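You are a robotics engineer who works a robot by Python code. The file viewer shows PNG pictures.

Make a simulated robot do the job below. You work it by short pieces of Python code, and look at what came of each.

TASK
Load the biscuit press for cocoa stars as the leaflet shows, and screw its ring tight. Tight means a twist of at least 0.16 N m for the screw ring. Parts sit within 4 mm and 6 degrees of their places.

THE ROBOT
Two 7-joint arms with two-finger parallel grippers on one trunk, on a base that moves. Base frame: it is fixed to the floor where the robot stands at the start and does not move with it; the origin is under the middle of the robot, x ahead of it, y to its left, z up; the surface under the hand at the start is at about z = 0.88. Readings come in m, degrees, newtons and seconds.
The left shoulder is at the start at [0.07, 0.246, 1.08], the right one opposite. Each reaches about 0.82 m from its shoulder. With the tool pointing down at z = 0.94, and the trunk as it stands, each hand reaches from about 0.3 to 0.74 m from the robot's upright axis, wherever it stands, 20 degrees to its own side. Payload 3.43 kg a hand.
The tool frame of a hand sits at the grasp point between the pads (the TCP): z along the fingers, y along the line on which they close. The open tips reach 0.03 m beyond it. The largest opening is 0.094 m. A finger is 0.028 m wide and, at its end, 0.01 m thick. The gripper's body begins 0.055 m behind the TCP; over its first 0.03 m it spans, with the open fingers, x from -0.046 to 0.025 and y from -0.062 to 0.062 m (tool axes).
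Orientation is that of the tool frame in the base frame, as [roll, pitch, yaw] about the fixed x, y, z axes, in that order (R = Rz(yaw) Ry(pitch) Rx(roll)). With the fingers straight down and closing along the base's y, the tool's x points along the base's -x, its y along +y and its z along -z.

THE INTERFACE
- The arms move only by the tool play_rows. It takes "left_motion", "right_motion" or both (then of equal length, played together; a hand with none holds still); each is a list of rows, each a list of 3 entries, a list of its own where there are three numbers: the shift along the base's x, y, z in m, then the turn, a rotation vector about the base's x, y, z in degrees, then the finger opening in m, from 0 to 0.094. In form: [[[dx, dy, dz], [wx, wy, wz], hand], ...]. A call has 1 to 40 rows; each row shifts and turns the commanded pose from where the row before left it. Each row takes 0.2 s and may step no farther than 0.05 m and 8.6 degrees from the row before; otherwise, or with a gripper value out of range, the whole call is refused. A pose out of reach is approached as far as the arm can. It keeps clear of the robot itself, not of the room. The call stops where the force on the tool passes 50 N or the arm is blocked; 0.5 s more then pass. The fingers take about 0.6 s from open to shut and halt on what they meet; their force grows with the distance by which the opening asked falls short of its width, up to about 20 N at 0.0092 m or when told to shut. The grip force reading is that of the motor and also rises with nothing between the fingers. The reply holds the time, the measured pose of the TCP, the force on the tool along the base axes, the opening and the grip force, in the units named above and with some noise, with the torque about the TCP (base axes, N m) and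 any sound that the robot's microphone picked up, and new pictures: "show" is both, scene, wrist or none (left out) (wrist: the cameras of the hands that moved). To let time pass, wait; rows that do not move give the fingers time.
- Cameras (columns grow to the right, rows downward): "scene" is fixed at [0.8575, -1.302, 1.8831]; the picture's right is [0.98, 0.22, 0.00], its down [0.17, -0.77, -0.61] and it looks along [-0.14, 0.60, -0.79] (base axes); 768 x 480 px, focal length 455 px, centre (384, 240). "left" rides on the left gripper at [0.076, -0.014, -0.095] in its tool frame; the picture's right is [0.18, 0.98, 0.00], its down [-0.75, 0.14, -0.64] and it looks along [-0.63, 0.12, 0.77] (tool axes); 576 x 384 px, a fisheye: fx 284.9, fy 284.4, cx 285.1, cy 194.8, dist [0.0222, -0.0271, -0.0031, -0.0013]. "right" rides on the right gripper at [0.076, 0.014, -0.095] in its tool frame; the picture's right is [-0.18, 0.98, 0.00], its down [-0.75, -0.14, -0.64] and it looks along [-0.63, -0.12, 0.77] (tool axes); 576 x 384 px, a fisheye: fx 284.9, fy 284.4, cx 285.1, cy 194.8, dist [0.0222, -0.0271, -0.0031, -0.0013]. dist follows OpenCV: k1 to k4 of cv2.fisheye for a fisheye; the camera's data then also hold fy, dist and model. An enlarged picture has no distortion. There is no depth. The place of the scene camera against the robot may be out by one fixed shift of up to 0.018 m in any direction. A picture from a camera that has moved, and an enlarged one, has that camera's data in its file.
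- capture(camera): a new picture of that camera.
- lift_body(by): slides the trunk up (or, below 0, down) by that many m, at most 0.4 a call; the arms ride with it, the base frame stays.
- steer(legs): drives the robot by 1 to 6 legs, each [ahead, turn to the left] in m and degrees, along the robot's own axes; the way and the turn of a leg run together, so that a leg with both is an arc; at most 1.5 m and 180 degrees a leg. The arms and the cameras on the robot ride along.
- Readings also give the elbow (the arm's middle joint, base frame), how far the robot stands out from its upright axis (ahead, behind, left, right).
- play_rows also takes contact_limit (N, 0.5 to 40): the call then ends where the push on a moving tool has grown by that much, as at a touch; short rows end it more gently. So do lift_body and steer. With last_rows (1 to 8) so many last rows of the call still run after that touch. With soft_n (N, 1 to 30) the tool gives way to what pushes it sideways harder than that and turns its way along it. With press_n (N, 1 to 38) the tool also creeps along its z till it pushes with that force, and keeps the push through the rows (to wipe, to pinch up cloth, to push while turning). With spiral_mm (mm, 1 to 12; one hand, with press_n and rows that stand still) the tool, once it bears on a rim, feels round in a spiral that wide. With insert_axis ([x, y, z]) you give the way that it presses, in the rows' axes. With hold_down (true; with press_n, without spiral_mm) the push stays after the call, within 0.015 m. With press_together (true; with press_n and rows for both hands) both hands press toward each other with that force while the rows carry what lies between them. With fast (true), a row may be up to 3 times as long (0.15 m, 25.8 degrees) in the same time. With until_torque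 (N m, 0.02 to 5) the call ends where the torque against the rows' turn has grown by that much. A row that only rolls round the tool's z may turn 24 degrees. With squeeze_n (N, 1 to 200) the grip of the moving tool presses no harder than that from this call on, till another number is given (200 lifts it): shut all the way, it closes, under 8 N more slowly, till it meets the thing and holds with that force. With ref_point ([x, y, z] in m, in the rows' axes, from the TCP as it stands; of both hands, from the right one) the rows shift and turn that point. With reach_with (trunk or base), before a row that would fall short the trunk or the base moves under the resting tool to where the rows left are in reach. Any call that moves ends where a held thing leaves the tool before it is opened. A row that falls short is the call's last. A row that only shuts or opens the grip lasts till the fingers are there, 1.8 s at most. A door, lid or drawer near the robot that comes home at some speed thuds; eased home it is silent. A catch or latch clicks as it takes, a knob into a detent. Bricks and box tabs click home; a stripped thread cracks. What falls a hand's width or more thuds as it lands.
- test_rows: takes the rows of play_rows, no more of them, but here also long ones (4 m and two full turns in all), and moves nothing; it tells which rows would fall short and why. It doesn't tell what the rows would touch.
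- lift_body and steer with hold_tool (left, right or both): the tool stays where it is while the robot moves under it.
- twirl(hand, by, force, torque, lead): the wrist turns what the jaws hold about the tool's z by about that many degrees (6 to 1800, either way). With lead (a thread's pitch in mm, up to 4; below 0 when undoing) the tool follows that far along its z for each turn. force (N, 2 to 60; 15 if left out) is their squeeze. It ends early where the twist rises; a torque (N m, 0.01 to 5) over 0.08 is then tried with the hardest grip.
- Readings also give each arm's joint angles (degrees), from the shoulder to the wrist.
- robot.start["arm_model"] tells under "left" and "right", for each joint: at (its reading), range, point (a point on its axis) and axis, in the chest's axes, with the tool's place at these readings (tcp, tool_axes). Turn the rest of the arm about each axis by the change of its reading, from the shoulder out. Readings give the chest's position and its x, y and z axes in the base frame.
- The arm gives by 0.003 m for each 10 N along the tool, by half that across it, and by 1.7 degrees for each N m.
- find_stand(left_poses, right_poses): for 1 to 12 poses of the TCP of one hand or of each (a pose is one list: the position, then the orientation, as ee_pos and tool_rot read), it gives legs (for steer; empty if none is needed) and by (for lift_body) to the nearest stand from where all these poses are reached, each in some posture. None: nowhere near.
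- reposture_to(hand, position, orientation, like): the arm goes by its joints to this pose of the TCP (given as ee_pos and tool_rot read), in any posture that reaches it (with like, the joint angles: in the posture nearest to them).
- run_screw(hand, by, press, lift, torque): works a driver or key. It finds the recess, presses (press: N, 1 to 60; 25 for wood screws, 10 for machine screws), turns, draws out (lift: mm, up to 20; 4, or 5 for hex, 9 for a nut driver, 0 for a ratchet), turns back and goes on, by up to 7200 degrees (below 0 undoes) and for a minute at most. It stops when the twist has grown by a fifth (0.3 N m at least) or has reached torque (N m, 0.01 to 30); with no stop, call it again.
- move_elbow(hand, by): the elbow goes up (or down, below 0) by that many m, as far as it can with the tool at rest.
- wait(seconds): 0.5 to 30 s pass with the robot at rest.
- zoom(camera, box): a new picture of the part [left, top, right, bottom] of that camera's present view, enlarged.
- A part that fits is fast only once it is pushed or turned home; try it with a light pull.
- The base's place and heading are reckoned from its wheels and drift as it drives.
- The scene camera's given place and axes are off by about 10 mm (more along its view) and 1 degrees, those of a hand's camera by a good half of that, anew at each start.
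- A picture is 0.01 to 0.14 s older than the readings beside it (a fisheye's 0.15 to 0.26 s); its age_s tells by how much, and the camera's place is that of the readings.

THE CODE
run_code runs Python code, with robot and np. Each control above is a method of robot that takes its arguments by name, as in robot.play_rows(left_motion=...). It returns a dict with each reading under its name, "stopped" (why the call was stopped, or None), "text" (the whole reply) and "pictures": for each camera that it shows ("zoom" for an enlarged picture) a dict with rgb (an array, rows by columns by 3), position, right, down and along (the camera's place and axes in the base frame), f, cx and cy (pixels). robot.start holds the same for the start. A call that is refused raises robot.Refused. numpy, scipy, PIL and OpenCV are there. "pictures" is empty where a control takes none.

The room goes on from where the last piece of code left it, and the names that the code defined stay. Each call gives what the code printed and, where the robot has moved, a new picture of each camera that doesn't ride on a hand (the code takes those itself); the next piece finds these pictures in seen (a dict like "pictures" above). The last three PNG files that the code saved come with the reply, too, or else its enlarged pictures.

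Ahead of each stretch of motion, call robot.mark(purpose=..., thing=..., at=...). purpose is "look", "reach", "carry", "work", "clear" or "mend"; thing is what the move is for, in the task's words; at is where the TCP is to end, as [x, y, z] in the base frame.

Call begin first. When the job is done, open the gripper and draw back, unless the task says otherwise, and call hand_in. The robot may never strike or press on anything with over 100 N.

Request:
begin()

```text
The code runs in /workdir/runs/start0.
time_s: 0.0
left_ee_pos: [0.359, -0.0181, 1.1318]
left_tool_rot: [-180.0, 0.0, -179.9]
left_contact_force: [0.4, 0.3, -0.1]
left_moment: [0.01, -0.01, 0.0]
left_finger_gap: 0.0939
left_finger_force: 0.1
left_joint angles: [138.2, 16.9, 81.5, 96.8, 99.7, 112.0, -139.4]
left_elbow: [0.2646, 0.3033, 1.2908]
right_ee_pos: [0.3394, -0.4537, 1.1078]
right_tool_rot: [180.0, 0.0, -179.9]
right_contact_force: [0.0, 0.0, -0.2]
right_moment: [-0.02, 0.02, 0.04]
right_finger_gap: 0.0938
right_finger_force: 0.0
right_joint angles: [169.6, -15.7, -50.3, 111.0, 45.0, -89.4, -28.3]
right_elbow: [0.1366, -0.1911, 1.3563]
trunk travel left (down, up): [-0.66, 0.18]
robot x, y, heading: [-0.0002, -0.0033, 0.1]
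stands out: [0.418, 0.272, 0.363, 0.516]
chest position: [-0.0006, -0.001, 1.0794]
chest axes: [[1.0, 0.0, -0.0001], [0.0, 1.0, 0.0001], [0.0001, -0.0001, 1.0]]
at 0 s; pictures: scene
```

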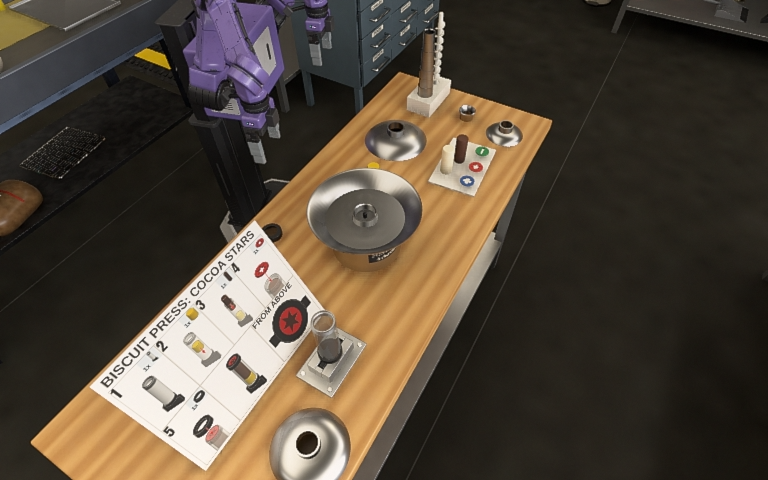

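```python
from PIL import Image
import json
def save(p,name):
    Image.fromarray(np.asarray(p['rgb']).astype(np.uint8)).save(name)
r=robot.zoom(camera='scene', box=[80,210,340,480])
print(r['text'])
p=r['pictures']['zoom']; print({k:(v if k!='rgb' else v.shape) for k,v in p.items()})
save(p,'a.png')
r=robot.zoom(camera='scene', box=[340,0,560,210]); save(r['pictures']['zoom'],'b.png')
r=robot.zoom(camera='scene', box=[240,140,440,410]); save(r['pictures']['zoom'],'c.png')
print({k:v for k,v in robot.start.items() if k not in ('pictures','text')})
```

```text
1.78 times; it has an f, cx and cy of its own
{'position': array([ 0.8575, -1.302 ,  1.8831]), 'right': array([0.9752, 0.2212, 0.    ]), 'down': array([ 0.1745, -0.7694, -0.6145]), 'along': array([-0.1359,  0.5992, -0.7889]), 'f': 809.3, 'cx': 682.7, 'cy': 53.3, 'age_s': 0.049, 'rgb': (480, 768, 3)}
{'stopped': None, 'time_s': 0.0, 'left_ee_pos': [0.359, -0.0181, 1.1318], 'left_tool_rot': [-180.0, 0.0, -179.9], 'left_contact_force': [0.4, 0.3, -0.1], 'left_moment': [0.01, -0.01, 0.0], 'left_finger_gap': 0.0939, 'left_finger_force': 0.1, 'left_joint angles': [138.2, 16.9, 81.5, 96.8, 99.7, 112.0, -139.4], 'left_elbow': [0.2646, 0.3033, 1.2908], 'right_ee_pos': [0.3394, -0.4537, 1.1078], 'right_tool_rot': [180.0, 0.0, -179.9], 'right_contact_force': [0.0, 0.0, -0.2], 'right_moment': [-0.02, 0.02, 0.04], 'right_finger_gap': 0.0938, 'right_finger_force': 0.0, 'right_joint angles': [169.6, -15.7, -50.3, 111.0, 45.0, -89.4, -28.3], 'right_elbow': [0.1366, -0.1911, 1.3563], 'trunk travel left (down, up)': [-0.66, 0.18], 'robot x, y, heading': [-0.0002, -0.0033, 0.1], 'stands out': [0.418, 0.272, 0.363, 0.516], 'chest position': [-0.0006, -0.001, 1.0794], 'chest axes': [[1.0, 0.0, -0.0001], [0.0, 1.0, 0.0001], [0.0001, -0.0001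, 1.0]], 'arm_model': {'left': {'at': [138.22, 16.89, 81.51, 96.79, 99.71, 111.95, -139.4], 'range': [[-66.0, 170.0], [-23.0, 147.0], [-147.0, 147.0], [2.0, 144.0], [-164.0, 164.0], [-164.0, 164.0], [-172.0, 172.0]], 'point': [[0.0699, 0.1772, 0.0001], [0.0699, 0.2464, 0.0001], [0.1253, 0.2716, 0.062], [0.2634, 0.3024, 0.2101], [0.3072, 0.2034, 0.2348], [0.3581, -0.0181, 0.2418], [0.3582, -0.0182, 0.1868]], 'axis': [[0.0, -1.0, 0.0001], [-0.7458, 0.0001, 0.6662], [-0.6374, -0.2906, -0.7136], [0.709, 0.1412, -0.6909], [-0.224, 0.9741, -0.0308], [0.5622, 0.6586, 0.5002], [-0.0006, 0.0005, 1.0]], 'slides': [False, False, False, False, False, False, False], 'tcp': [0.3583, -0.0182, 0.0518], 'tool_axes': [[-1.0, -0.0015, -0.0006], [-0.0015, 1.0, -0.0005], [0.0006, -0.0005, -1.0]]}, 'right': {'at': [169.6, -15.67, -50.26, 111.0, 45.01, -89.45, -28.31], 'range': [[-66.0, 170.0], [-23.0, 147.0], [-147.0, 147.0], [2.0, 144.0], [-164.0, 164.0], [-164.0, 164.0], [-172.0, 172.0]], 'point': [[0.0699, -0.177, 0.0001], [0.0699, -0.2462, 0.0001], [0.085, -0.2227, 0.0824], [0.1399, -0.1899, 0.2769], [0.2117, -0.2746, 0.2767], [0.3391, -0.4539, 0.2184], [0.3391, -0.4539, 0.1634]], 'axis': [[0.0, -1.0, 0.0001], [0.9836, 0.0, -0.1804], [0.1737, 0.2702, 0.947], [0.7252, 0.6155, -0.3086], [0.5597, -0.788, -0.2563], [-0.4096, -0.7629, -0.5002], [0.0011, -0.0005, -1.0]], 'slides': [False, False, False, False, False, False, False], 'tcp': [0.3393, -0.454, 0.0284], 'tool_axes': [[-1.0, -0.0006, -0.0011], [-0.0006, 1.0, -0.0005], [0.0011, -0.0005, -1.0]]}}}
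at 0 s; pictures: a.png, b.png, c.png
```

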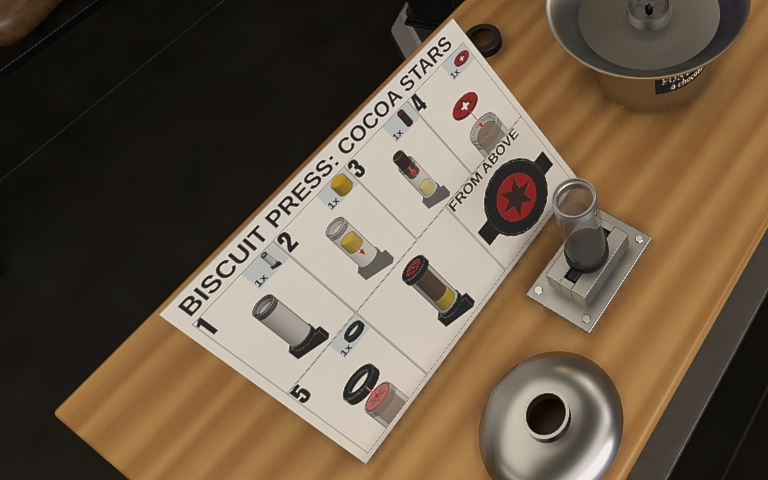

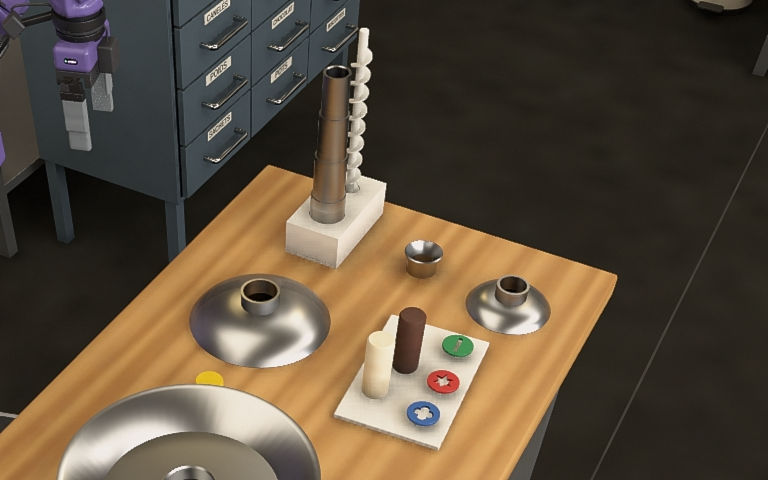

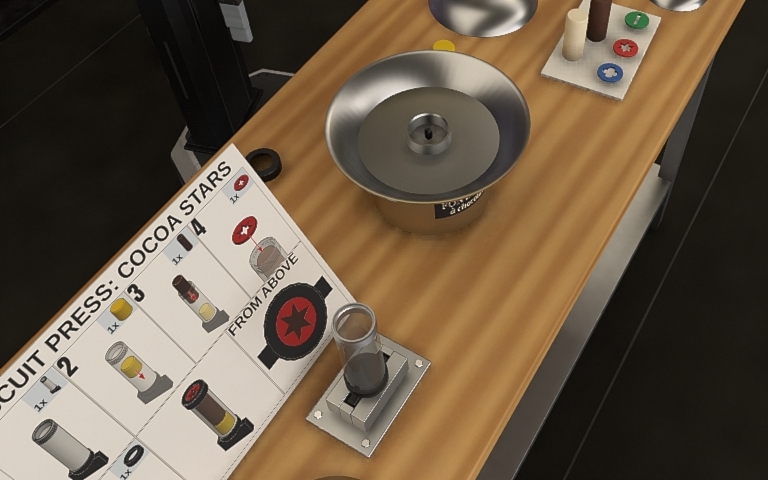

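```python
def Z(box,name,cam='scene'):
    r=robot.zoom(camera=cam, box=box); p=r['pictures']['zoom']; save(p,name); return p
z1=Z([200,220,328,300],'a.png')
z2=Z([215,290,343,370],'b.png')
z3=Z([130,290,258,370],'c.png')
```

```text
at 0 s; pictures: a.png, b.png, c.png
```

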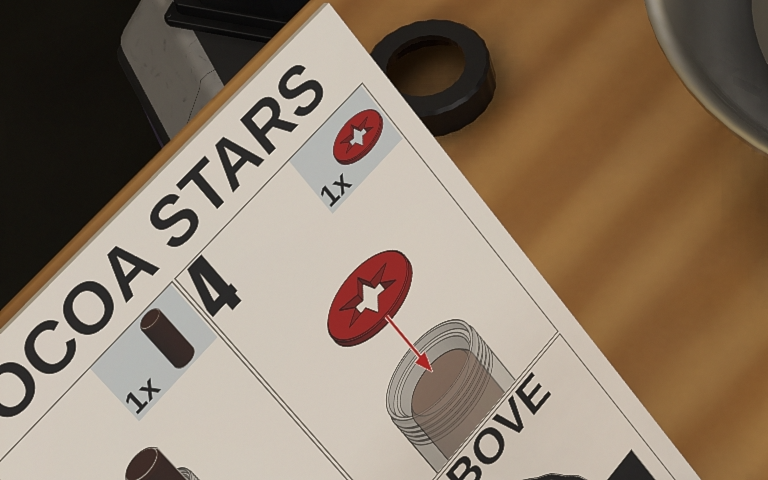

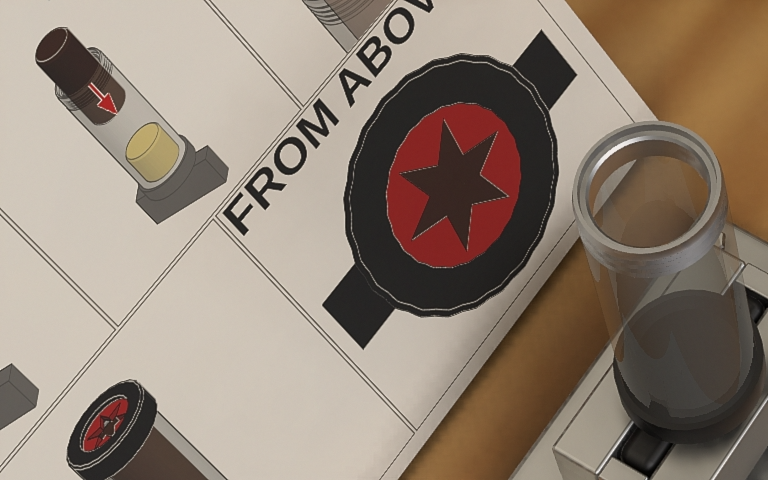

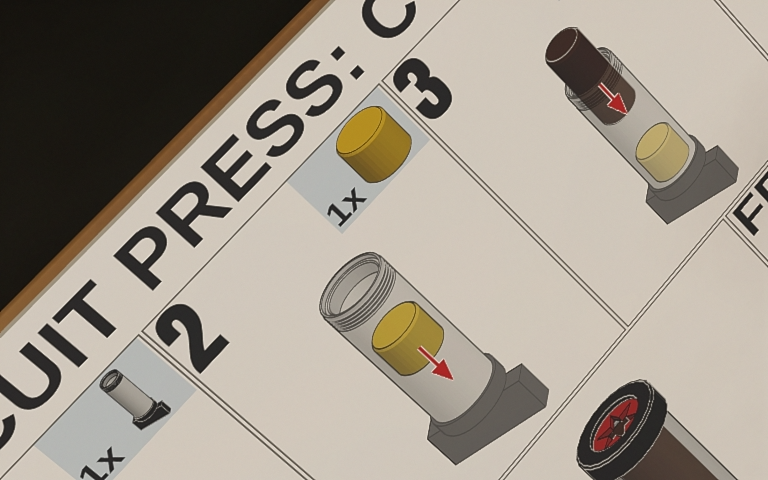

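```python
z4=Z([160,385,288,465],'a.png')
z5=Z([190,335,318,415],'b.png')
z6=Z([260,305,404,400],'c.png')
```

```text
at 0 s; pictures: a.png, b.png, c.png
```

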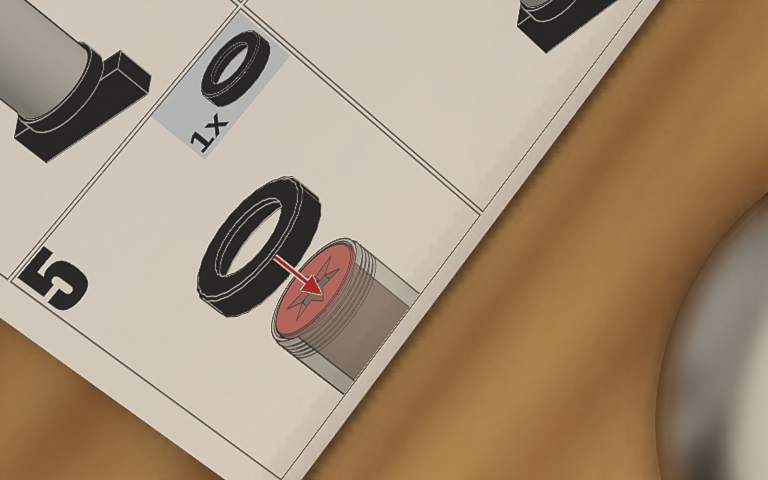

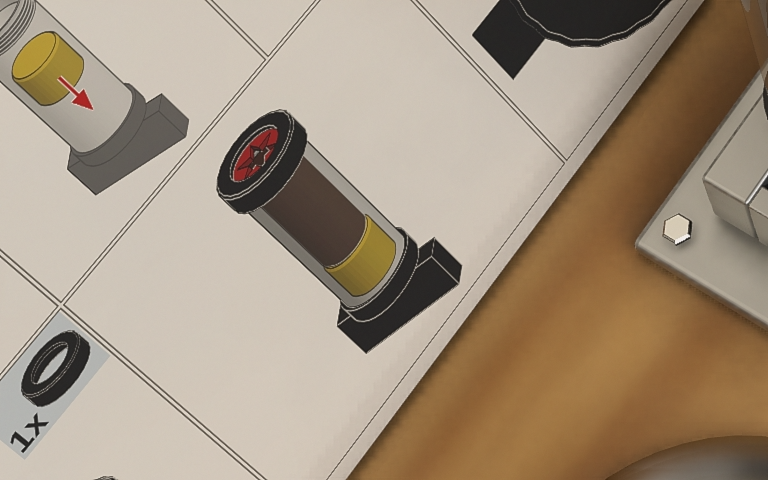

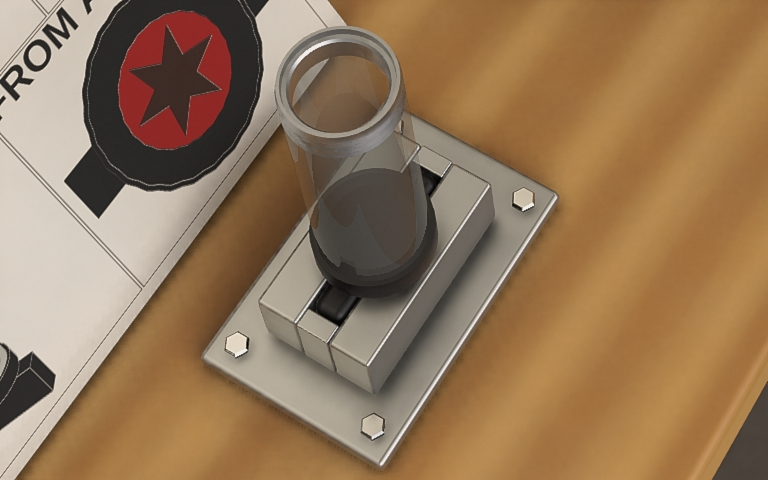

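```python
z7=Z([400,122,528,202],'a.png')
pl=robot.capture(camera='left')['pictures']['left']; save(pl,'b.png')
pr=robot.capture(camera='right')['pictures']['right']; save(pr,'c.png')
print({k:(v if k!='rgb' else v.shape) for k,v in pl.items()})
print({k:(v if k!='rgb' else v.shape) for k,v in pr.items()})
```

```text
{'position': array([ 0.2816, -0.0323,  1.2266]), 'right': array([-0.1849,  0.9827, -0.0015]), 'down': array([0.7532, 0.1427, 0.6421]), 'along': array([ 0.6313,  0.1176, -0.7667]), 'f': 284.9, 'cx': 285.1, 'cy': 194.8, 'fy': 284.4, 'dist': array([ 0.0222, -0.0271, -0.0031, -0.0013]), 'model': 'fisheye', 'age_s': 0.258, 'rgb': (384, 576, 3)}
{'position': array([ 0.2631, -0.4402,  1.2022]), 'right': array([0.1837, 0.983 , 0.    ]), 'down': array([ 0.7531, -0.1407,  0.6426]), 'along': array([ 0.6317, -0.118 , -0.7661]), 'f': 284.9, 'cx': 285.1, 'cy': 194.8, 'fy': 284.4, 'dist': array([ 0.0222, -0.0271, -0.0031, -0.0013]), 'model': 'fisheye', 'age_s': 0.195, 'rgb': (384, 576, 3)}
at 0 s; pictures: a.png, b.png, c.png
```

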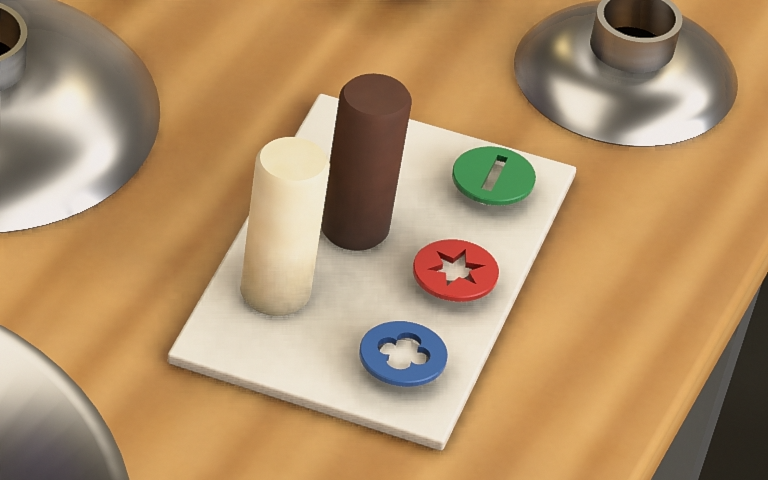

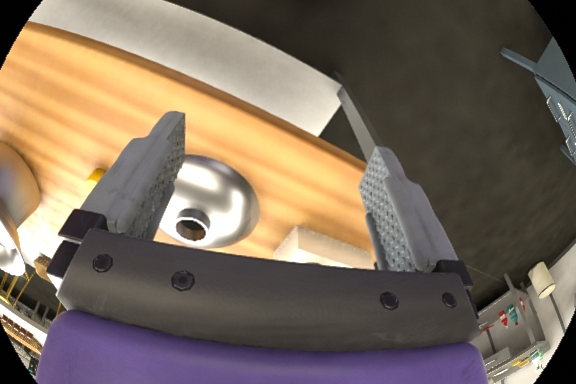

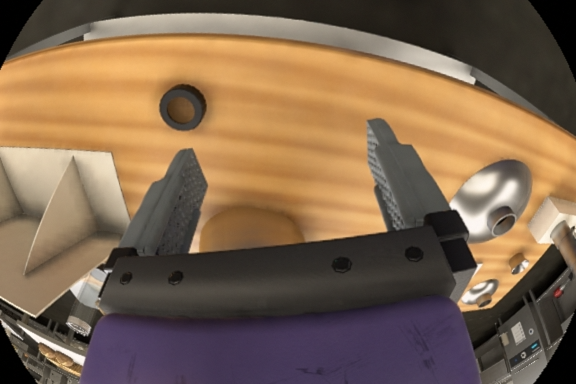

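```python
import cv2
from scipy.spatial.transform import Rotation as Rot
from scipy.optimize import least_squares
np.set_printoptions(precision=4,suppress=True,linewidth=150)
def ray(p,u,v):
    if p.get('model')=='fisheye':
        K=np.array([[p['f'],0,p['cx']],[0,p['fy'],p['cy']],[0,0,1.]])
        xd=(u-p['cx'])/p['f']; yd=(v-p['cy'])/p['fy']; td=np.hypot(xd,yd)
        k=p['dist']; t=td
        for i in range(30):
            t=t-(t*(1+k[0]*t**2+k[1]*t**4+k[2]*t**6+k[3]*t**8)-td)/(1+3*k[0]*t**2+5*k[1]*t**4+7*k[2]*t**6+9*k[3]*t**8)
        d=np.array([np.sin(t)*xd/max(td,1e-9),np.sin(t)*yd/max(td,1e-9),np.cos(t)])
    else:
        d=np.array([(u-p['cx'])/p['f'],(v-p['cy'])/p['f'],1.])
    w=d[0]*np.array(p['right'])+d[1]*np.array(p['down'])+d[2]*np.array(p['along'])
    return np.array(p['position'],float), w/np.linalg.norm(w)
def atz(p,u,v,z):
    o,d=ray(p,u,v); return o+d*(z-o[2])/d[2]
def proj(p,X):
    X=np.atleast_2d(X)-np.array(p['position'])
    x=X@np.array(p['right']); y=X@np.array(p['down']); z=X@np.array(p['along'])
    if p.get('model')=='fisheye':
        r=np.hypot(x,y); t=np.arctan2(r,z); k=p['dist']
        td=t*(1+k[0]*t**2+k[1]*t**4+k[2]*t**6+k[3]*t**8)
        return np.c_[p['cx']+p['f']*td*x/r, p['cy']+p['fy']*td*y/r]
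    return np.c_[p['cx']+p['f']*x/z, p['cy']+p['f']*y/z]
def tri(*obs):
    A=np.zeros((3,3)); b=np.zeros(3); R=[]
    for p,u,v in obs:
        o,d=ray(p,u,v); M=np.eye(3)-np.outer(d,d); A+=M; b+=M@o; R.append((o,M))
    X=np.linalg.solve(A,b); return X,[round(float(np.linalg.norm(M@(X-o))),4) for o,M in R]
S=robot.start['pictures']['scene']
print('table corners',[atz(S,*q,0.88) for q in [(401,72),(551,121),(31,441)]])
print('ring',atz(z1,432,68,0.895), atz(pr,183,106,0.89), tri((z1,428,70),(pr,182,107)))
print('cocoa base',atz(z7,357,228,0.886),'white base',atz(z7,275,292,0.886))
for z in (0.95,0.96,0.97,0.98): print(z,'cocoa top',atz(z7,375,94,z))
print('discs',[atz(z7,*q,0.895) for q in [(494,174),(456,268),(403,351)]])
print('tray',[atz(z7,*q,0.886) for q in [(321,94),(576,168),(443,443),(169,355)]])
print('plate',[atz(z6,*q,0.886) for q in [(202,357),(382,466),(558,195)]])
for z in (1.0,1.02,1.04,1.06): print(z,'barrel top',atz(z6,339,83,z))
print('yellow',atz(S,373,165,0.91), tri((S,373,165),(pl,97,178)))
print('bowl',atz(S,365,210,1.0),atz(S,365,210,1.05))
zy=Z([340,140,420,190],'a.png')
zl=Z([50,140,170,220],'b.png','left')
zr=Z([135,75,231,139],'c.png','right')
```

```text
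table corners [array([0.565 , 0.2888, 0.88  ]), array([1.1389, 0.1054, 0.88  ]), array([ 0.0863, -1.2188,  0.88  ])]
ring [ 0.3755 -0.5908  0.895 ] [ 0.3607 -0.5834  0.89  ] (array([ 0.3661, -0.5861,  0.884 ]), [0.0031, 0.0031])
cocoa base [ 0.8504 -0.1728  0.886 ] white base [ 0.8145 -0.2316  0.886 ]
0.95 cocoa top [ 0.8475 -0.1402  0.95  ]
0.96 cocoa top [ 0.8476 -0.1526  0.96  ]
0.97 cocoa top [ 0.8477 -0.1651  0.97  ]
0.98 cocoa top [ 0.8478 -0.1775  0.98  ]
discs [array([ 0.9175, -0.1238,  0.895 ]), array([ 0.9049, -0.2023,  0.895 ]), array([ 0.8846, -0.2698,  0.895 ])]
tray [array([ 0.8173, -0.0672,  0.886 ]), array([ 0.9614, -0.0983,  0.886 ]), array([ 0.9117, -0.321 ,  0.886 ]), array([ 0.7678, -0.29  ,  0.886 ])]
plate [array([ 0.578 , -0.9664,  0.886 ]), array([ 0.6704, -0.9952,  0.886 ]), array([ 0.7139, -0.8558,  0.886 ])]
1.0 barrel top [ 0.6265 -0.8775  1.    ]
1.02 barrel top [ 0.6317 -0.8872  1.02  ]
1.04 barrel top [ 0.6369 -0.8968  1.04  ]
1.06 barrel top [ 0.6422 -0.9064  1.06  ]
yellow [ 0.5912 -0.2822  0.91  ] (array([ 0.5811, -0.2877,  0.9055]), [0.0122, 0.0122])
bowl [ 0.6355 -0.546   1.    ] [ 0.6481 -0.5888  1.05  ]
at 0 s; pictures: a.png, b.png, c.png
```

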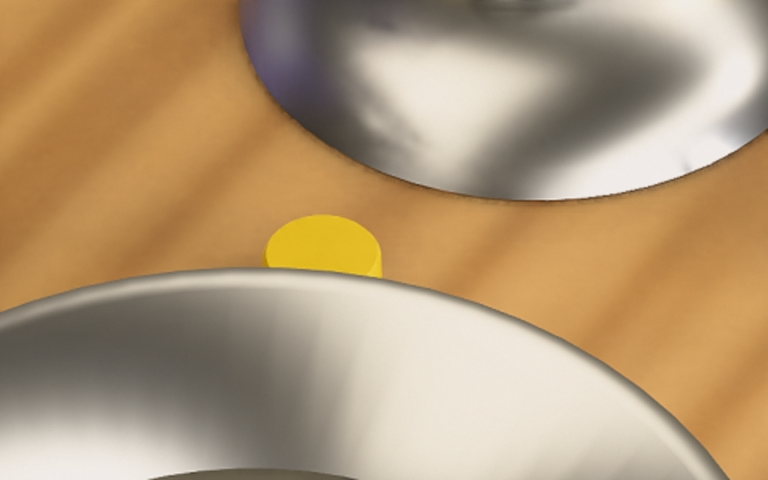

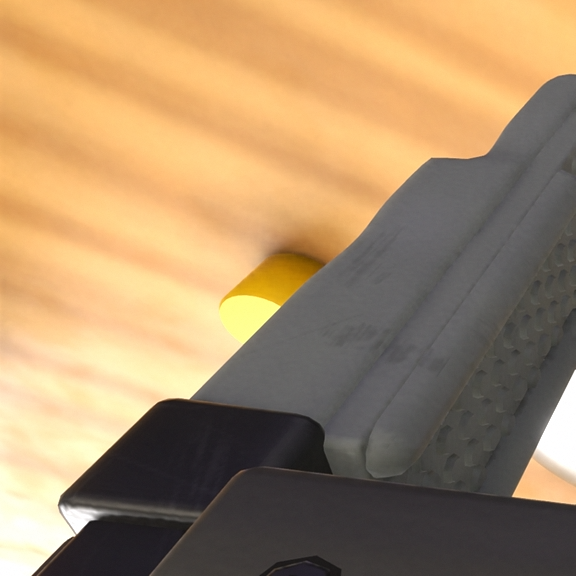

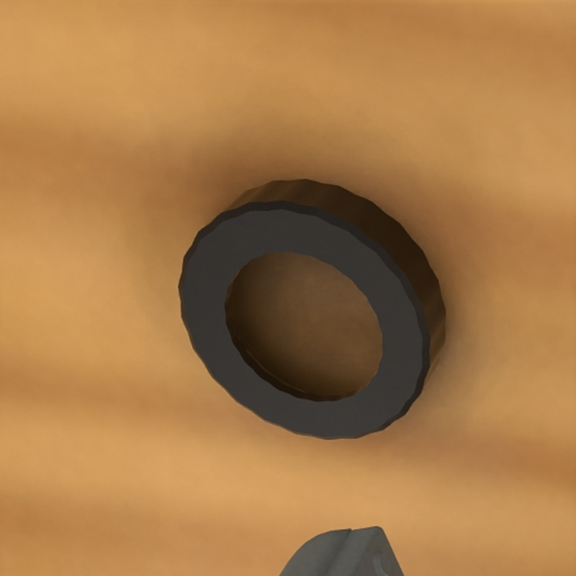

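```python
zb=Z([160,130,352,250],'a.png')
# top view at table height
def topview(p,z,x0,x1,y0,y1,res):
    xs=np.arange(x1,x0,-res); ys=np.arange(y1,y0,-res)
    Y,X=np.meshgrid(ys,xs)
    P=np.c_[X.ravel(),Y.ravel(),np.full(X.size,z)]
    uv=proj(p,P).astype(np.float32)
    return cv2.remap(np.asarray(p['rgb']).astype(np.uint8),uv[:,0].reshape(X.shape),uv[:,1].reshape(X.shape),cv2.INTER_CUBIC)
Image.fromarray(topview(S,0.88,-0.1,1.2,-1.45,0.4,0.002)).save('b.png')
Image.fromarray(topview(pr,0.88,-0.1,1.2,-1.45,0.4,0.002)).save('c.png')
for nm,kw in [('L cocoa',dict(left_poses=[[0.848,-0.172,0.97,180,0,180]])),('R cocoa',dict(right_poses=[[0.848,-0.172,0.97,180,0,180]])),
              ('R disc',dict(right_poses=[[0.905,-0.202,0.915,180,0,180]])),('R barrel',dict(right_poses=[[0.638,-0.898,1.06,180,0,162]])),
              ('R all',dict(right_poses=[[0.638,-0.898,1.06,180,0,162],[0.905,-0.202,0.915,180,0,180]])),
              ('L all',dict(left_poses=[[0.638,-0.898,1.06,180,0,130],[0.905,-0.202,0.915,180,0,180]])),
              ('LR',dict(right_poses=[[0.638,-0.898,1.06,180,0,162]],left_poses=[[0.905,-0.202,0.915,180,0,180]]))]:
    try:
        r=robot.find_stand(**kw); print(nm,r['text'])
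    except Exception as e: print(nm,e)
```

```text
L cocoa legs: [[0.15, 0.0], [0.0, -60.0]]
by: 0.1
R cocoa legs: [[0.0, 45.0], [0.3182, 0.0], [0.0, -15.0]]
by: 0.0
R disc legs: [[0.15, 0.0], [0.0, 60.0]]
by: 0.0
R barrel legs: [[0.0, -90.0], [0.525, 0.0], [0.0, 120.0]]
by: 0.1
R all legs: [[0.0, -26.6], [1.3416, 0.0], [0.0, -63.4]]
by: 0.0
L all legs: [[0.0, -38.7], [1.4407, 0.0], [0.0, 68.7]]
by: 0.1
LR legs: [[0.0, -26.6], [1.3416, 0.0], [0.0, -3.4]]
by: 0.1
at 0 s; pictures: scene, a.png, b.png, c.png
```

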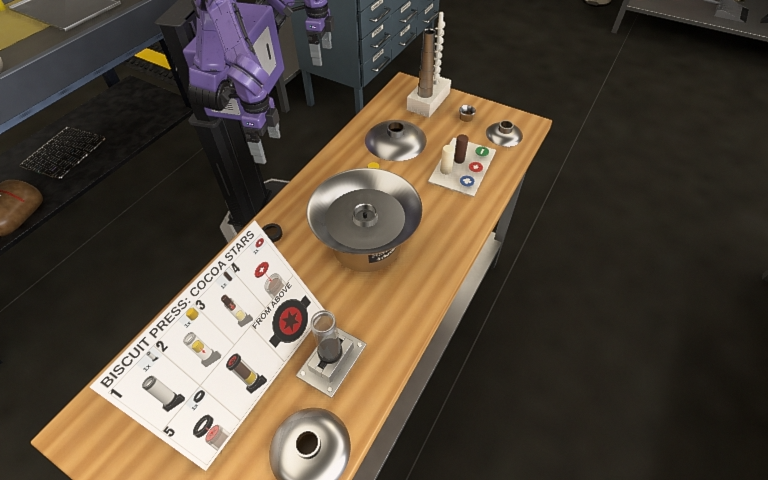

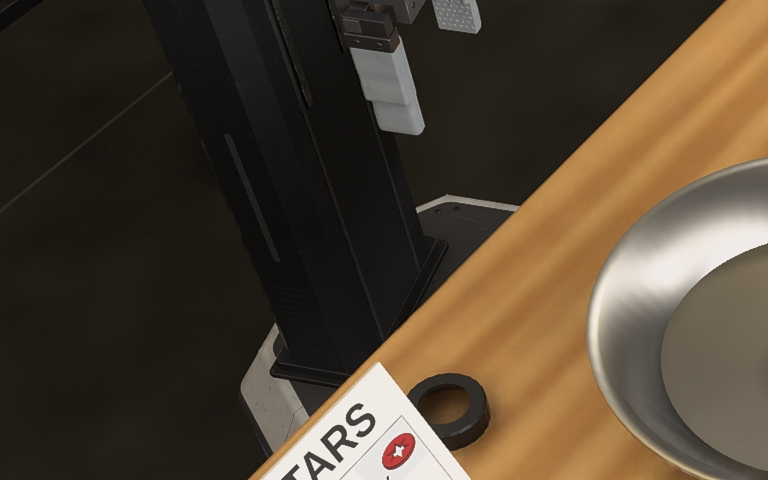

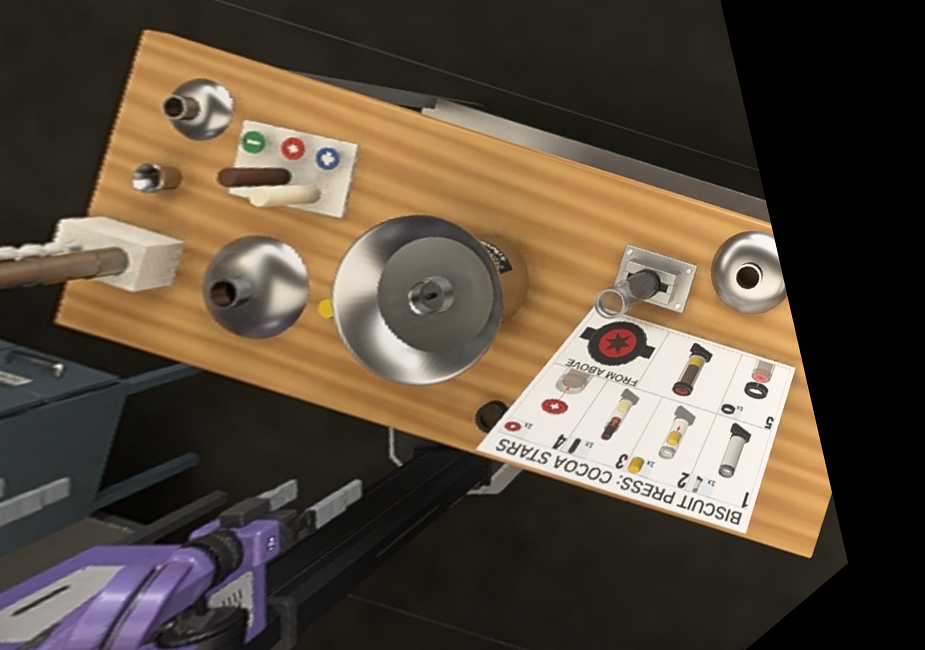

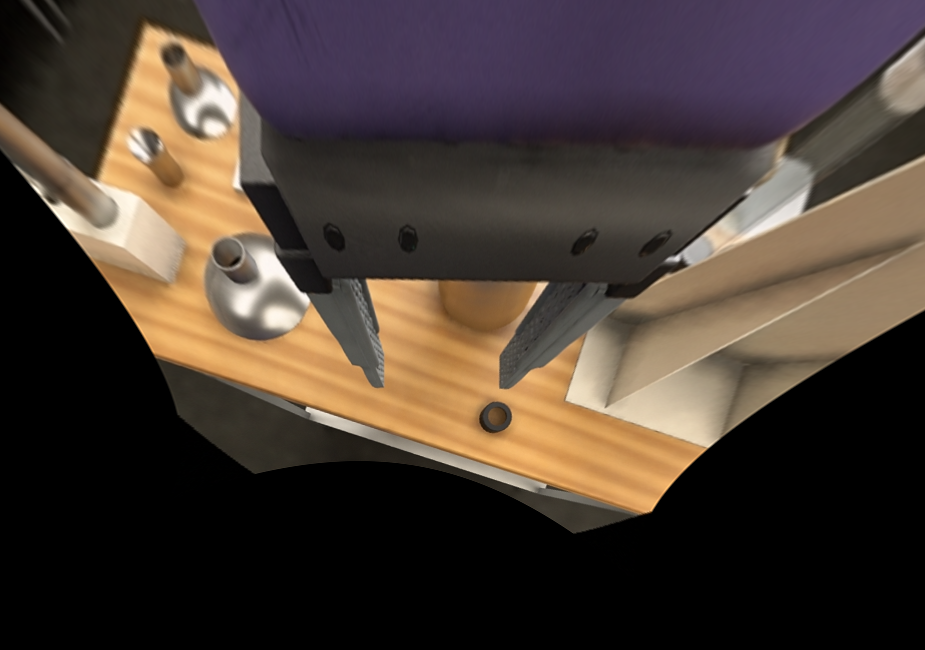

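```python
import time
AM=robot.start['arm_model']
def fk(side,q,full=False):
    m=AM[side]; R=np.eye(3); t=np.zeros(3); pts=[]
    for i in range(7):
        p=np.array(m['point'][i]); a=np.array(m['axis'][i]); a=a/np.linalg.norm(a)
        pts.append(R@p+t)
        Ri=Rot.from_rotvec(a*np.radians(q[i]-m['at'][i])).as_matrix()
        t=R@(p-Ri@p)+t; R=R@Ri
    P=R@np.array(m['tcp'])+t; T=R@np.array(m['tool_axes']).T
    return (P,T,pts) if full else (P,T)
for e in (2,10,20,30,40,50,60,90,120,144):
    q=np.array(AM['left']['at']); q[3]=e; P,T,pts=fk('left',q,True); print(e,round(np.linalg.norm(pts[5]-pts[1]),4),end='; ')
print()
for z in (0.2,0.25,0.28,0.3,0.35): print(z,atz(zb,447,195,z),atz(zb,520,207,z),atz(zb,241,388,z),atz(zb,276,325,z),atz(zb,416,208,z))
print('cabinet legs',atz(S,309,106,0),atz(S,358,112,0))
print('bench behind',atz(S,160,22,0.88),atz(S,0,115,0.88))
zz=Z([300,160,440,280],'a.png')
z8=Z([330,110,590,480],'b.png')
z9=Z([0,0,576,200],'c.png','right')
```

```text
2 0.6248; 10 0.6267; 20 0.6247; 30 0.6181; 40 0.6067; 50 0.5908; 60 0.5704; 90 0.4841; 120 0.3654; 144 0.2528; 
0.2 [-0.0954  0.2428  0.2   ] [0.0054 0.2429 0.2   ] [-0.2153 -0.1202  0.2   ] [-0.2172 -0.0174  0.2   ] [-0.1259  0.2113  0.2   ]
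0.25 [-0.0671  0.1969  0.25  ] [0.0307 0.1971 0.25  ] [-0.1834 -0.1553  0.25  ] [-0.1853 -0.0556  0.25  ] [-0.0967  0.1663  0.25  ]
0.28 [-0.0501  0.1693  0.28  ] [0.0459 0.1695 0.28  ] [-0.1643 -0.1764  0.28  ] [-0.1661 -0.0785  0.28  ] [-0.0791  0.1394  0.28  ]
0.3 [-0.0388  0.151   0.3   ] [0.056  0.1512 0.3   ] [-0.1516 -0.1904  0.3   ] [-0.1533 -0.0938  0.3   ] [-0.0675  0.1214  0.3   ]
0.35 [-0.0105  0.1051  0.35  ] [0.0813 0.1053 0.35  ] [-0.1197 -0.2255  0.35  ] [-0.1214 -0.1319  0.35  ] [-0.0382  0.0764  0.35  ]
cabinet legs [-0.2201  1.1424  0.    ] [0.1219 1.1521 0.    ]
bench behind [-0.5608  0.4397  0.88  ] [-0.7705 -0.2929  0.88  ]
at 0 s; pictures: a.png, b.png, c.png
```

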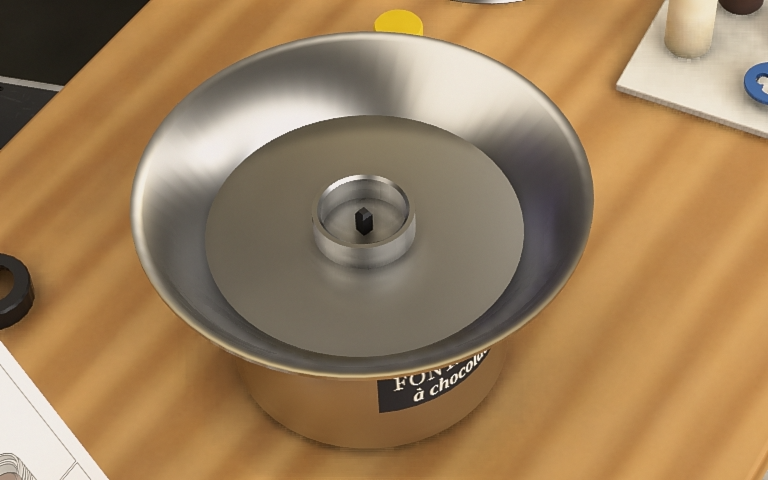

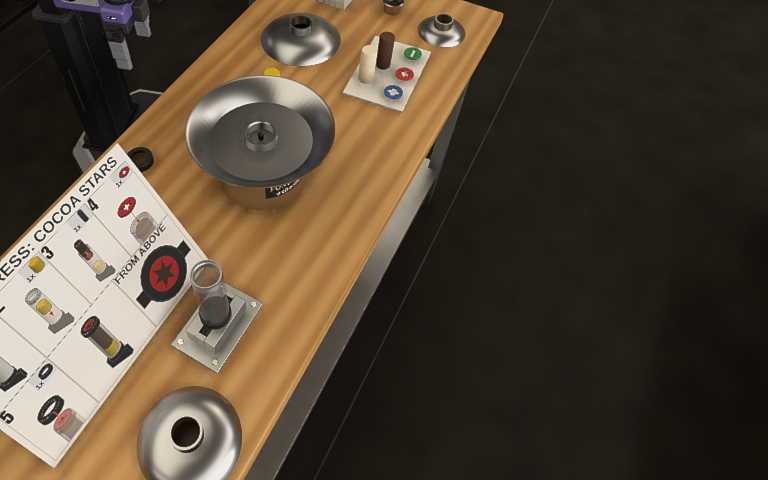

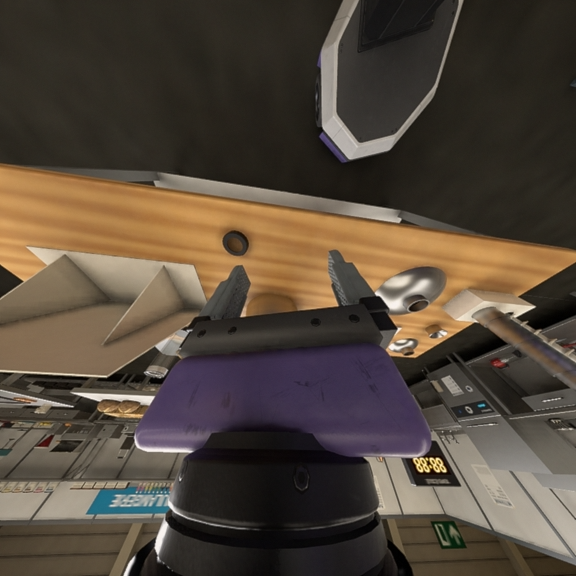

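```python
print({k:(v if k!='rgb' else v.shape) for k,v in z9.items()})
Image.fromarray(cv2.resize(np.asarray(z9['rgb'])[0:200,280:480].astype(np.uint8),None,fx=4,fy=4,interpolation=cv2.INTER_CUBIC)).save('a.png')
tv=topview(z9,0.28,-0.3,0.6,-0.5,0.5,0.002); tv2=topview(z9,0.08,-0.3,0.6,-0.5,0.5,0.002)
Image.fromarray(np.clip(np.hstack([tv,tv2]).astype(float)*1.8,0,255).astype(np.uint8)).save('b.png')
TH=np.radians(-17.6); U=np.array([np.cos(TH),np.sin(TH),0]); V=np.array([-np.sin(TH),np.cos(TH),0])
def uvz(X): return np.array([X@U,X@V,X[2]])
print('edge r',[uvz(atz(z9,*q,0.88)) for q in [(0,166),(288,208),(575,250)]])
for z in (0.15,0.2,0.25,0.3,0.35): print(z,'shelf',[uvz(atz(z9,*q,z)) for q in [(159,173),(398,211)]], uvz(atz(z8,437,171,z)), uvz(atz(z8,272,479,z)))
z10=Z([55,265,125,345],'c.png','right')
```

```text
{'position': array([ 0.2631, -0.4402,  1.2022]), 'right': array([0.1837, 0.983 , 0.    ]), 'down': array([ 0.7531, -0.1407,  0.6426]), 'along': array([ 0.6317, -0.118 , -0.7661]), 'f': 134.3, 'cx': 287.8, 'cy': 287.8, 'age_s': 0.195, 'rgb': (576, 576, 3)}
edge r [array([ 0.434 , -0.8496,  0.88  ]), array([ 0.436 , -0.3332,  0.88  ]), array([0.4392, 0.3999, 0.88  ])]
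0.15 shelf [array([ 0.4678, -1.1026,  0.15  ]), array([0.4793, 0.4391, 0.15  ])] [1.0191 0.4572 0.15  ] [ 1.0231 -0.731   0.15  ]
0.2 shelf [array([ 0.4639, -1.0664,  0.2   ]), array([0.4747, 0.4021, 0.2   ])] [1.0246 0.4157 0.2   ] [ 1.0285 -0.7382  0.2   ]
0.25 shelf [array([ 0.4599, -1.0302,  0.25  ]), array([0.4702, 0.3651, 0.25  ])] [1.0302 0.3742 0.25  ] [ 1.0339 -0.7455  0.25  ]
0.3 shelf [array([ 0.4559, -0.9939,  0.3   ]), array([0.4657, 0.3281, 0.3   ])] [1.0357 0.3327 0.3   ] [ 1.0393 -0.7527  0.3   ]
0.35 shelf [array([ 0.4519, -0.9577,  0.35  ]), array([0.4611, 0.291 , 0.35  ])] [1.0412 0.2912 0.35  ] [ 1.0448 -0.76    0.35  ]
at 0 s; pictures: a.png, b.png, c.png
```

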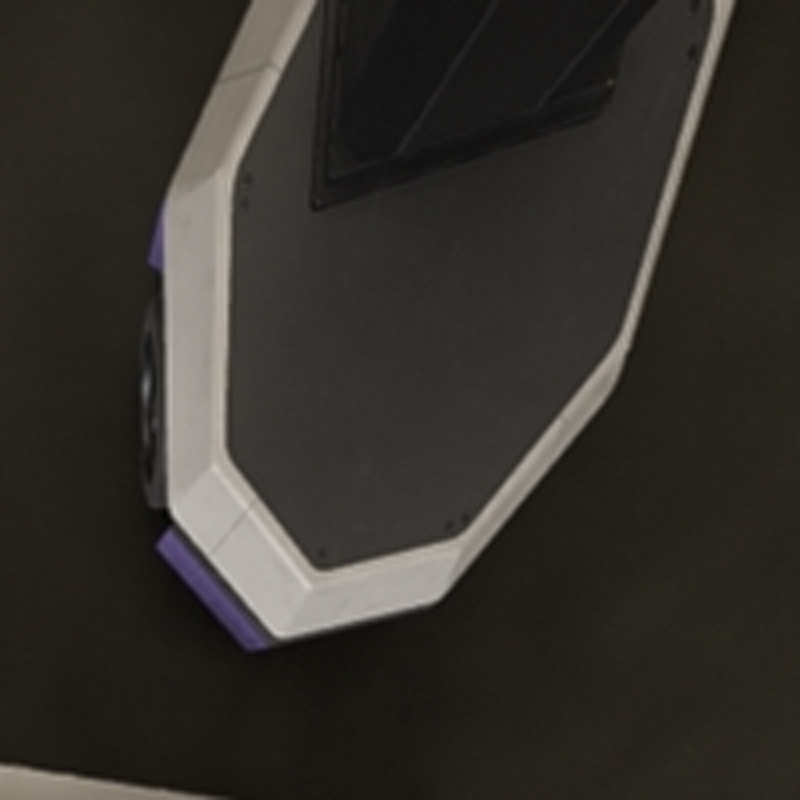

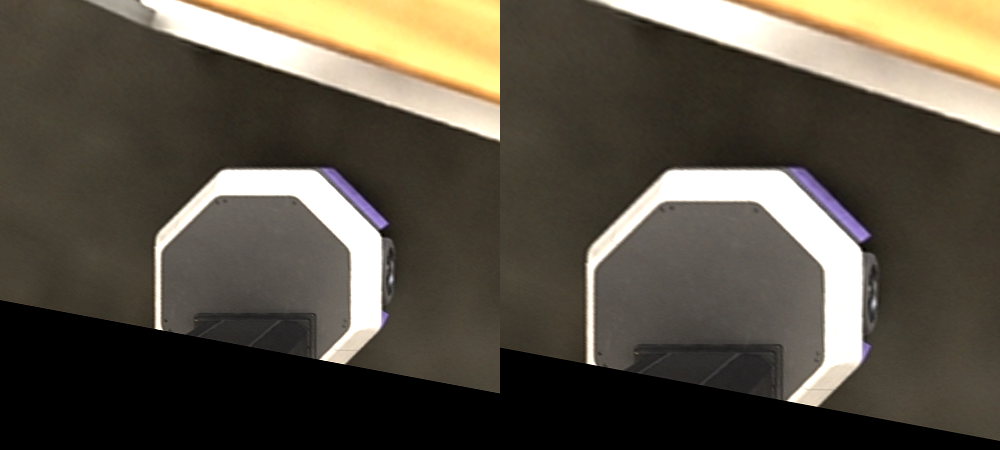

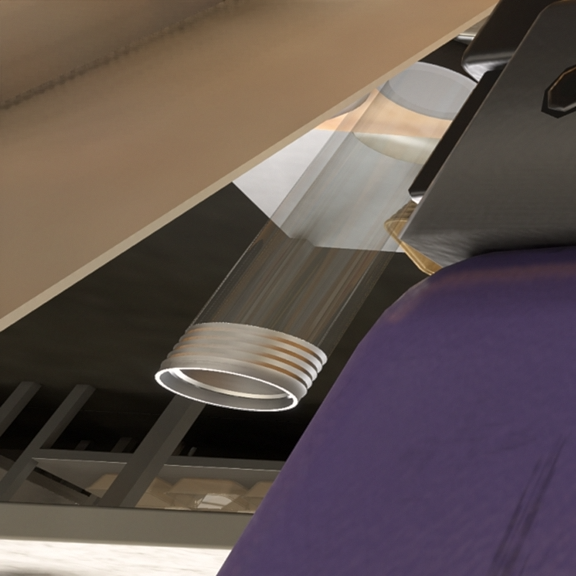

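```python
f0a=Z([110,95,230,215],'a.png','left')
f0b=Z([330,135,450,255],'b.png','left')
f0w=Z([60,0,510,384],'c.png','left')
for p in (f0a,f0b,f0w): print({k:(v if k!='rgb' else v.shape) for k,v in p.items()})
X,e=tri((z6,339,83),(z10,227,389)); print('barrel top',X,uvz(X),e)
```

```text
{'position': array([ 0.2816, -0.0323,  1.2266]), 'right': array([-0.1849,  0.9827, -0.0015]), 'down': array([0.7532, 0.1427, 0.6421]), 'along': array([ 0.6313,  0.1176, -0.7667]), 'f': 1060.6, 'cx': 783.7, 'cy': 468.4, 'age_s': 0.258, 'rgb': (576, 576, 3)}
{'position': array([ 0.2816, -0.0323,  1.2266]), 'right': array([-0.1849,  0.9827, -0.0015]), 'down': array([0.7532, 0.1427, 0.6421]), 'along': array([ 0.6313,  0.1176, -0.7667]), 'f': 1146.5, 'cx': -182.5, 'cy': 286.8, 'age_s': 0.258, 'rgb': (576, 576, 3)}
{'position': array([ 0.2816, -0.0323,  1.2266]), 'right': array([-0.1849,  0.9827, -0.0015]), 'down': array([0.7532, 0.1427, 0.6421]), 'along': array([ 0.6313,  0.1176, -0.7667]), 'f': 212.4, 'cx': 288.1, 'cy': 294.1, 'age_s': 0.258, 'rgb': (576, 576, 3)}
barrel top [ 0.6391 -0.9105  1.0623] [ 0.8845 -0.6746  1.0623] [0.0047, 0.0047]
at 0 s; pictures: a.png, b.png, c.png
```

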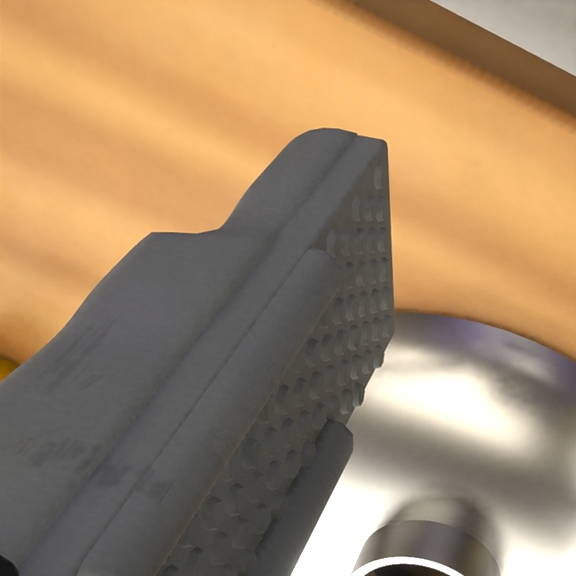

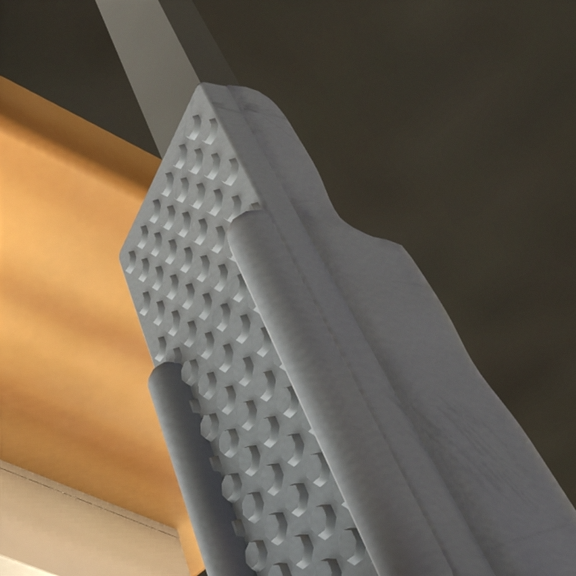

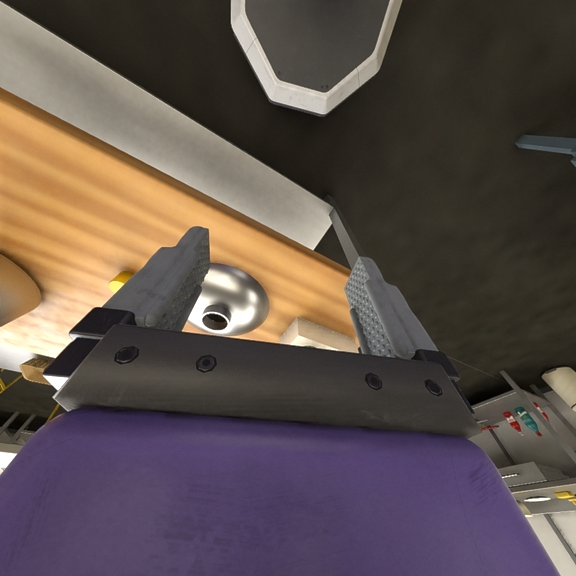

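```python
def Rm(rpy): return Rot.from_euler('xyz',rpy,degrees=True).as_matrix()
def crop(p,cx,cy,h=24,k=8,gain=1.0):
    im=np.asarray(p['rgb']).astype(np.float32)
    M=np.array([[1/k,0,cx-h],[0,1/k,cy-h]])
    o=cv2.warpAffine(im,M,(2*h*k,2*h*k),flags=cv2.INTER_CUBIC|cv2.WARP_INVERSE_MAP)
    o=np.clip(o*gain,0,255).astype(np.uint8); cv2.drawMarker(o,(h*k,h*k),(255,0,0),cv2.MARKER_CROSS,10,1); return o
st=robot.start
P0=np.array(st['left_ee_pos']); R0=Rm(st['left_tool_rot'])
def camR(p): return np.c_[p['right'],p['down'],p['along']]
CT=R0.T@(pl['position']-P0); CR=R0.T@camR(pl)
print(CT,'\n',CR)
cs=[(f0a,387,141),(f0a,395,335),(f0b,202,82),(f0b,119,257)]
for p,u,v in cs:
    o,d=ray(p,u,v); o=R0.T@(o-P0); d=R0.T@d; print(o+d*(0.03-o[2])/d[2])
Image.fromarray(np.vstack([np.hstack([crop(*cs[0]),crop(*cs[2])]),np.hstack([crop(*cs[1]),crop(*cs[3])])])).save('a.png')
# sizes
def diam(p,a,b,X):
    o,d1=ray(p,*a); o,d2=ray(p,*b); return np.linalg.norm(X-o)*np.arccos(d1@d2)
print('barrel OD',diam(z2,(578,180),(722,192),X),'recess',diam(z2,(585,180),(716,192),X),'bore',diam(z2,(591,188),(710,198),X))
print('piston',diam(zy,(265,252),(380,252),np.array([0.585,-0.283,0.91])))
print('cocoa',diam(z7,(340,90),(411,98),np.array([0.848,-0.172,0.976])))
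print('disc',diam(z7,(414,265),(499,273),np.array([0.905,-0.202,0.895])))
print('ring',diam(zr,(182,270),(427,370),np.array([0.362,-0.584,0.896])))
zd=Z([455,155,495,180],'b.png')
zb2=Z([298,305,346,335],'c.png')
```

```text
[ 0.0774 -0.0141 -0.0948] 
 [[ 0.1832 -0.7534 -0.6315]
 [ 0.983   0.1414  0.1165]
 [ 0.0015 -0.6421  0.7667]]
[ 0.0169 -0.0522  0.03  ]
[-0.0116 -0.0526  0.03  ]
[0.0158 0.0455 0.03  ]
[-0.0123  0.0451  0.03  ]
barrel OD 0.047969795646232195 recess 0.04368164451776538 bore 0.03963282983627661
piston 0.037257919760293155
cocoa 0.03610510764711296
disc 0.044035205919207905
ring 0.05532971996063095
at 0 s; pictures: a.png, b.png, c.png
```

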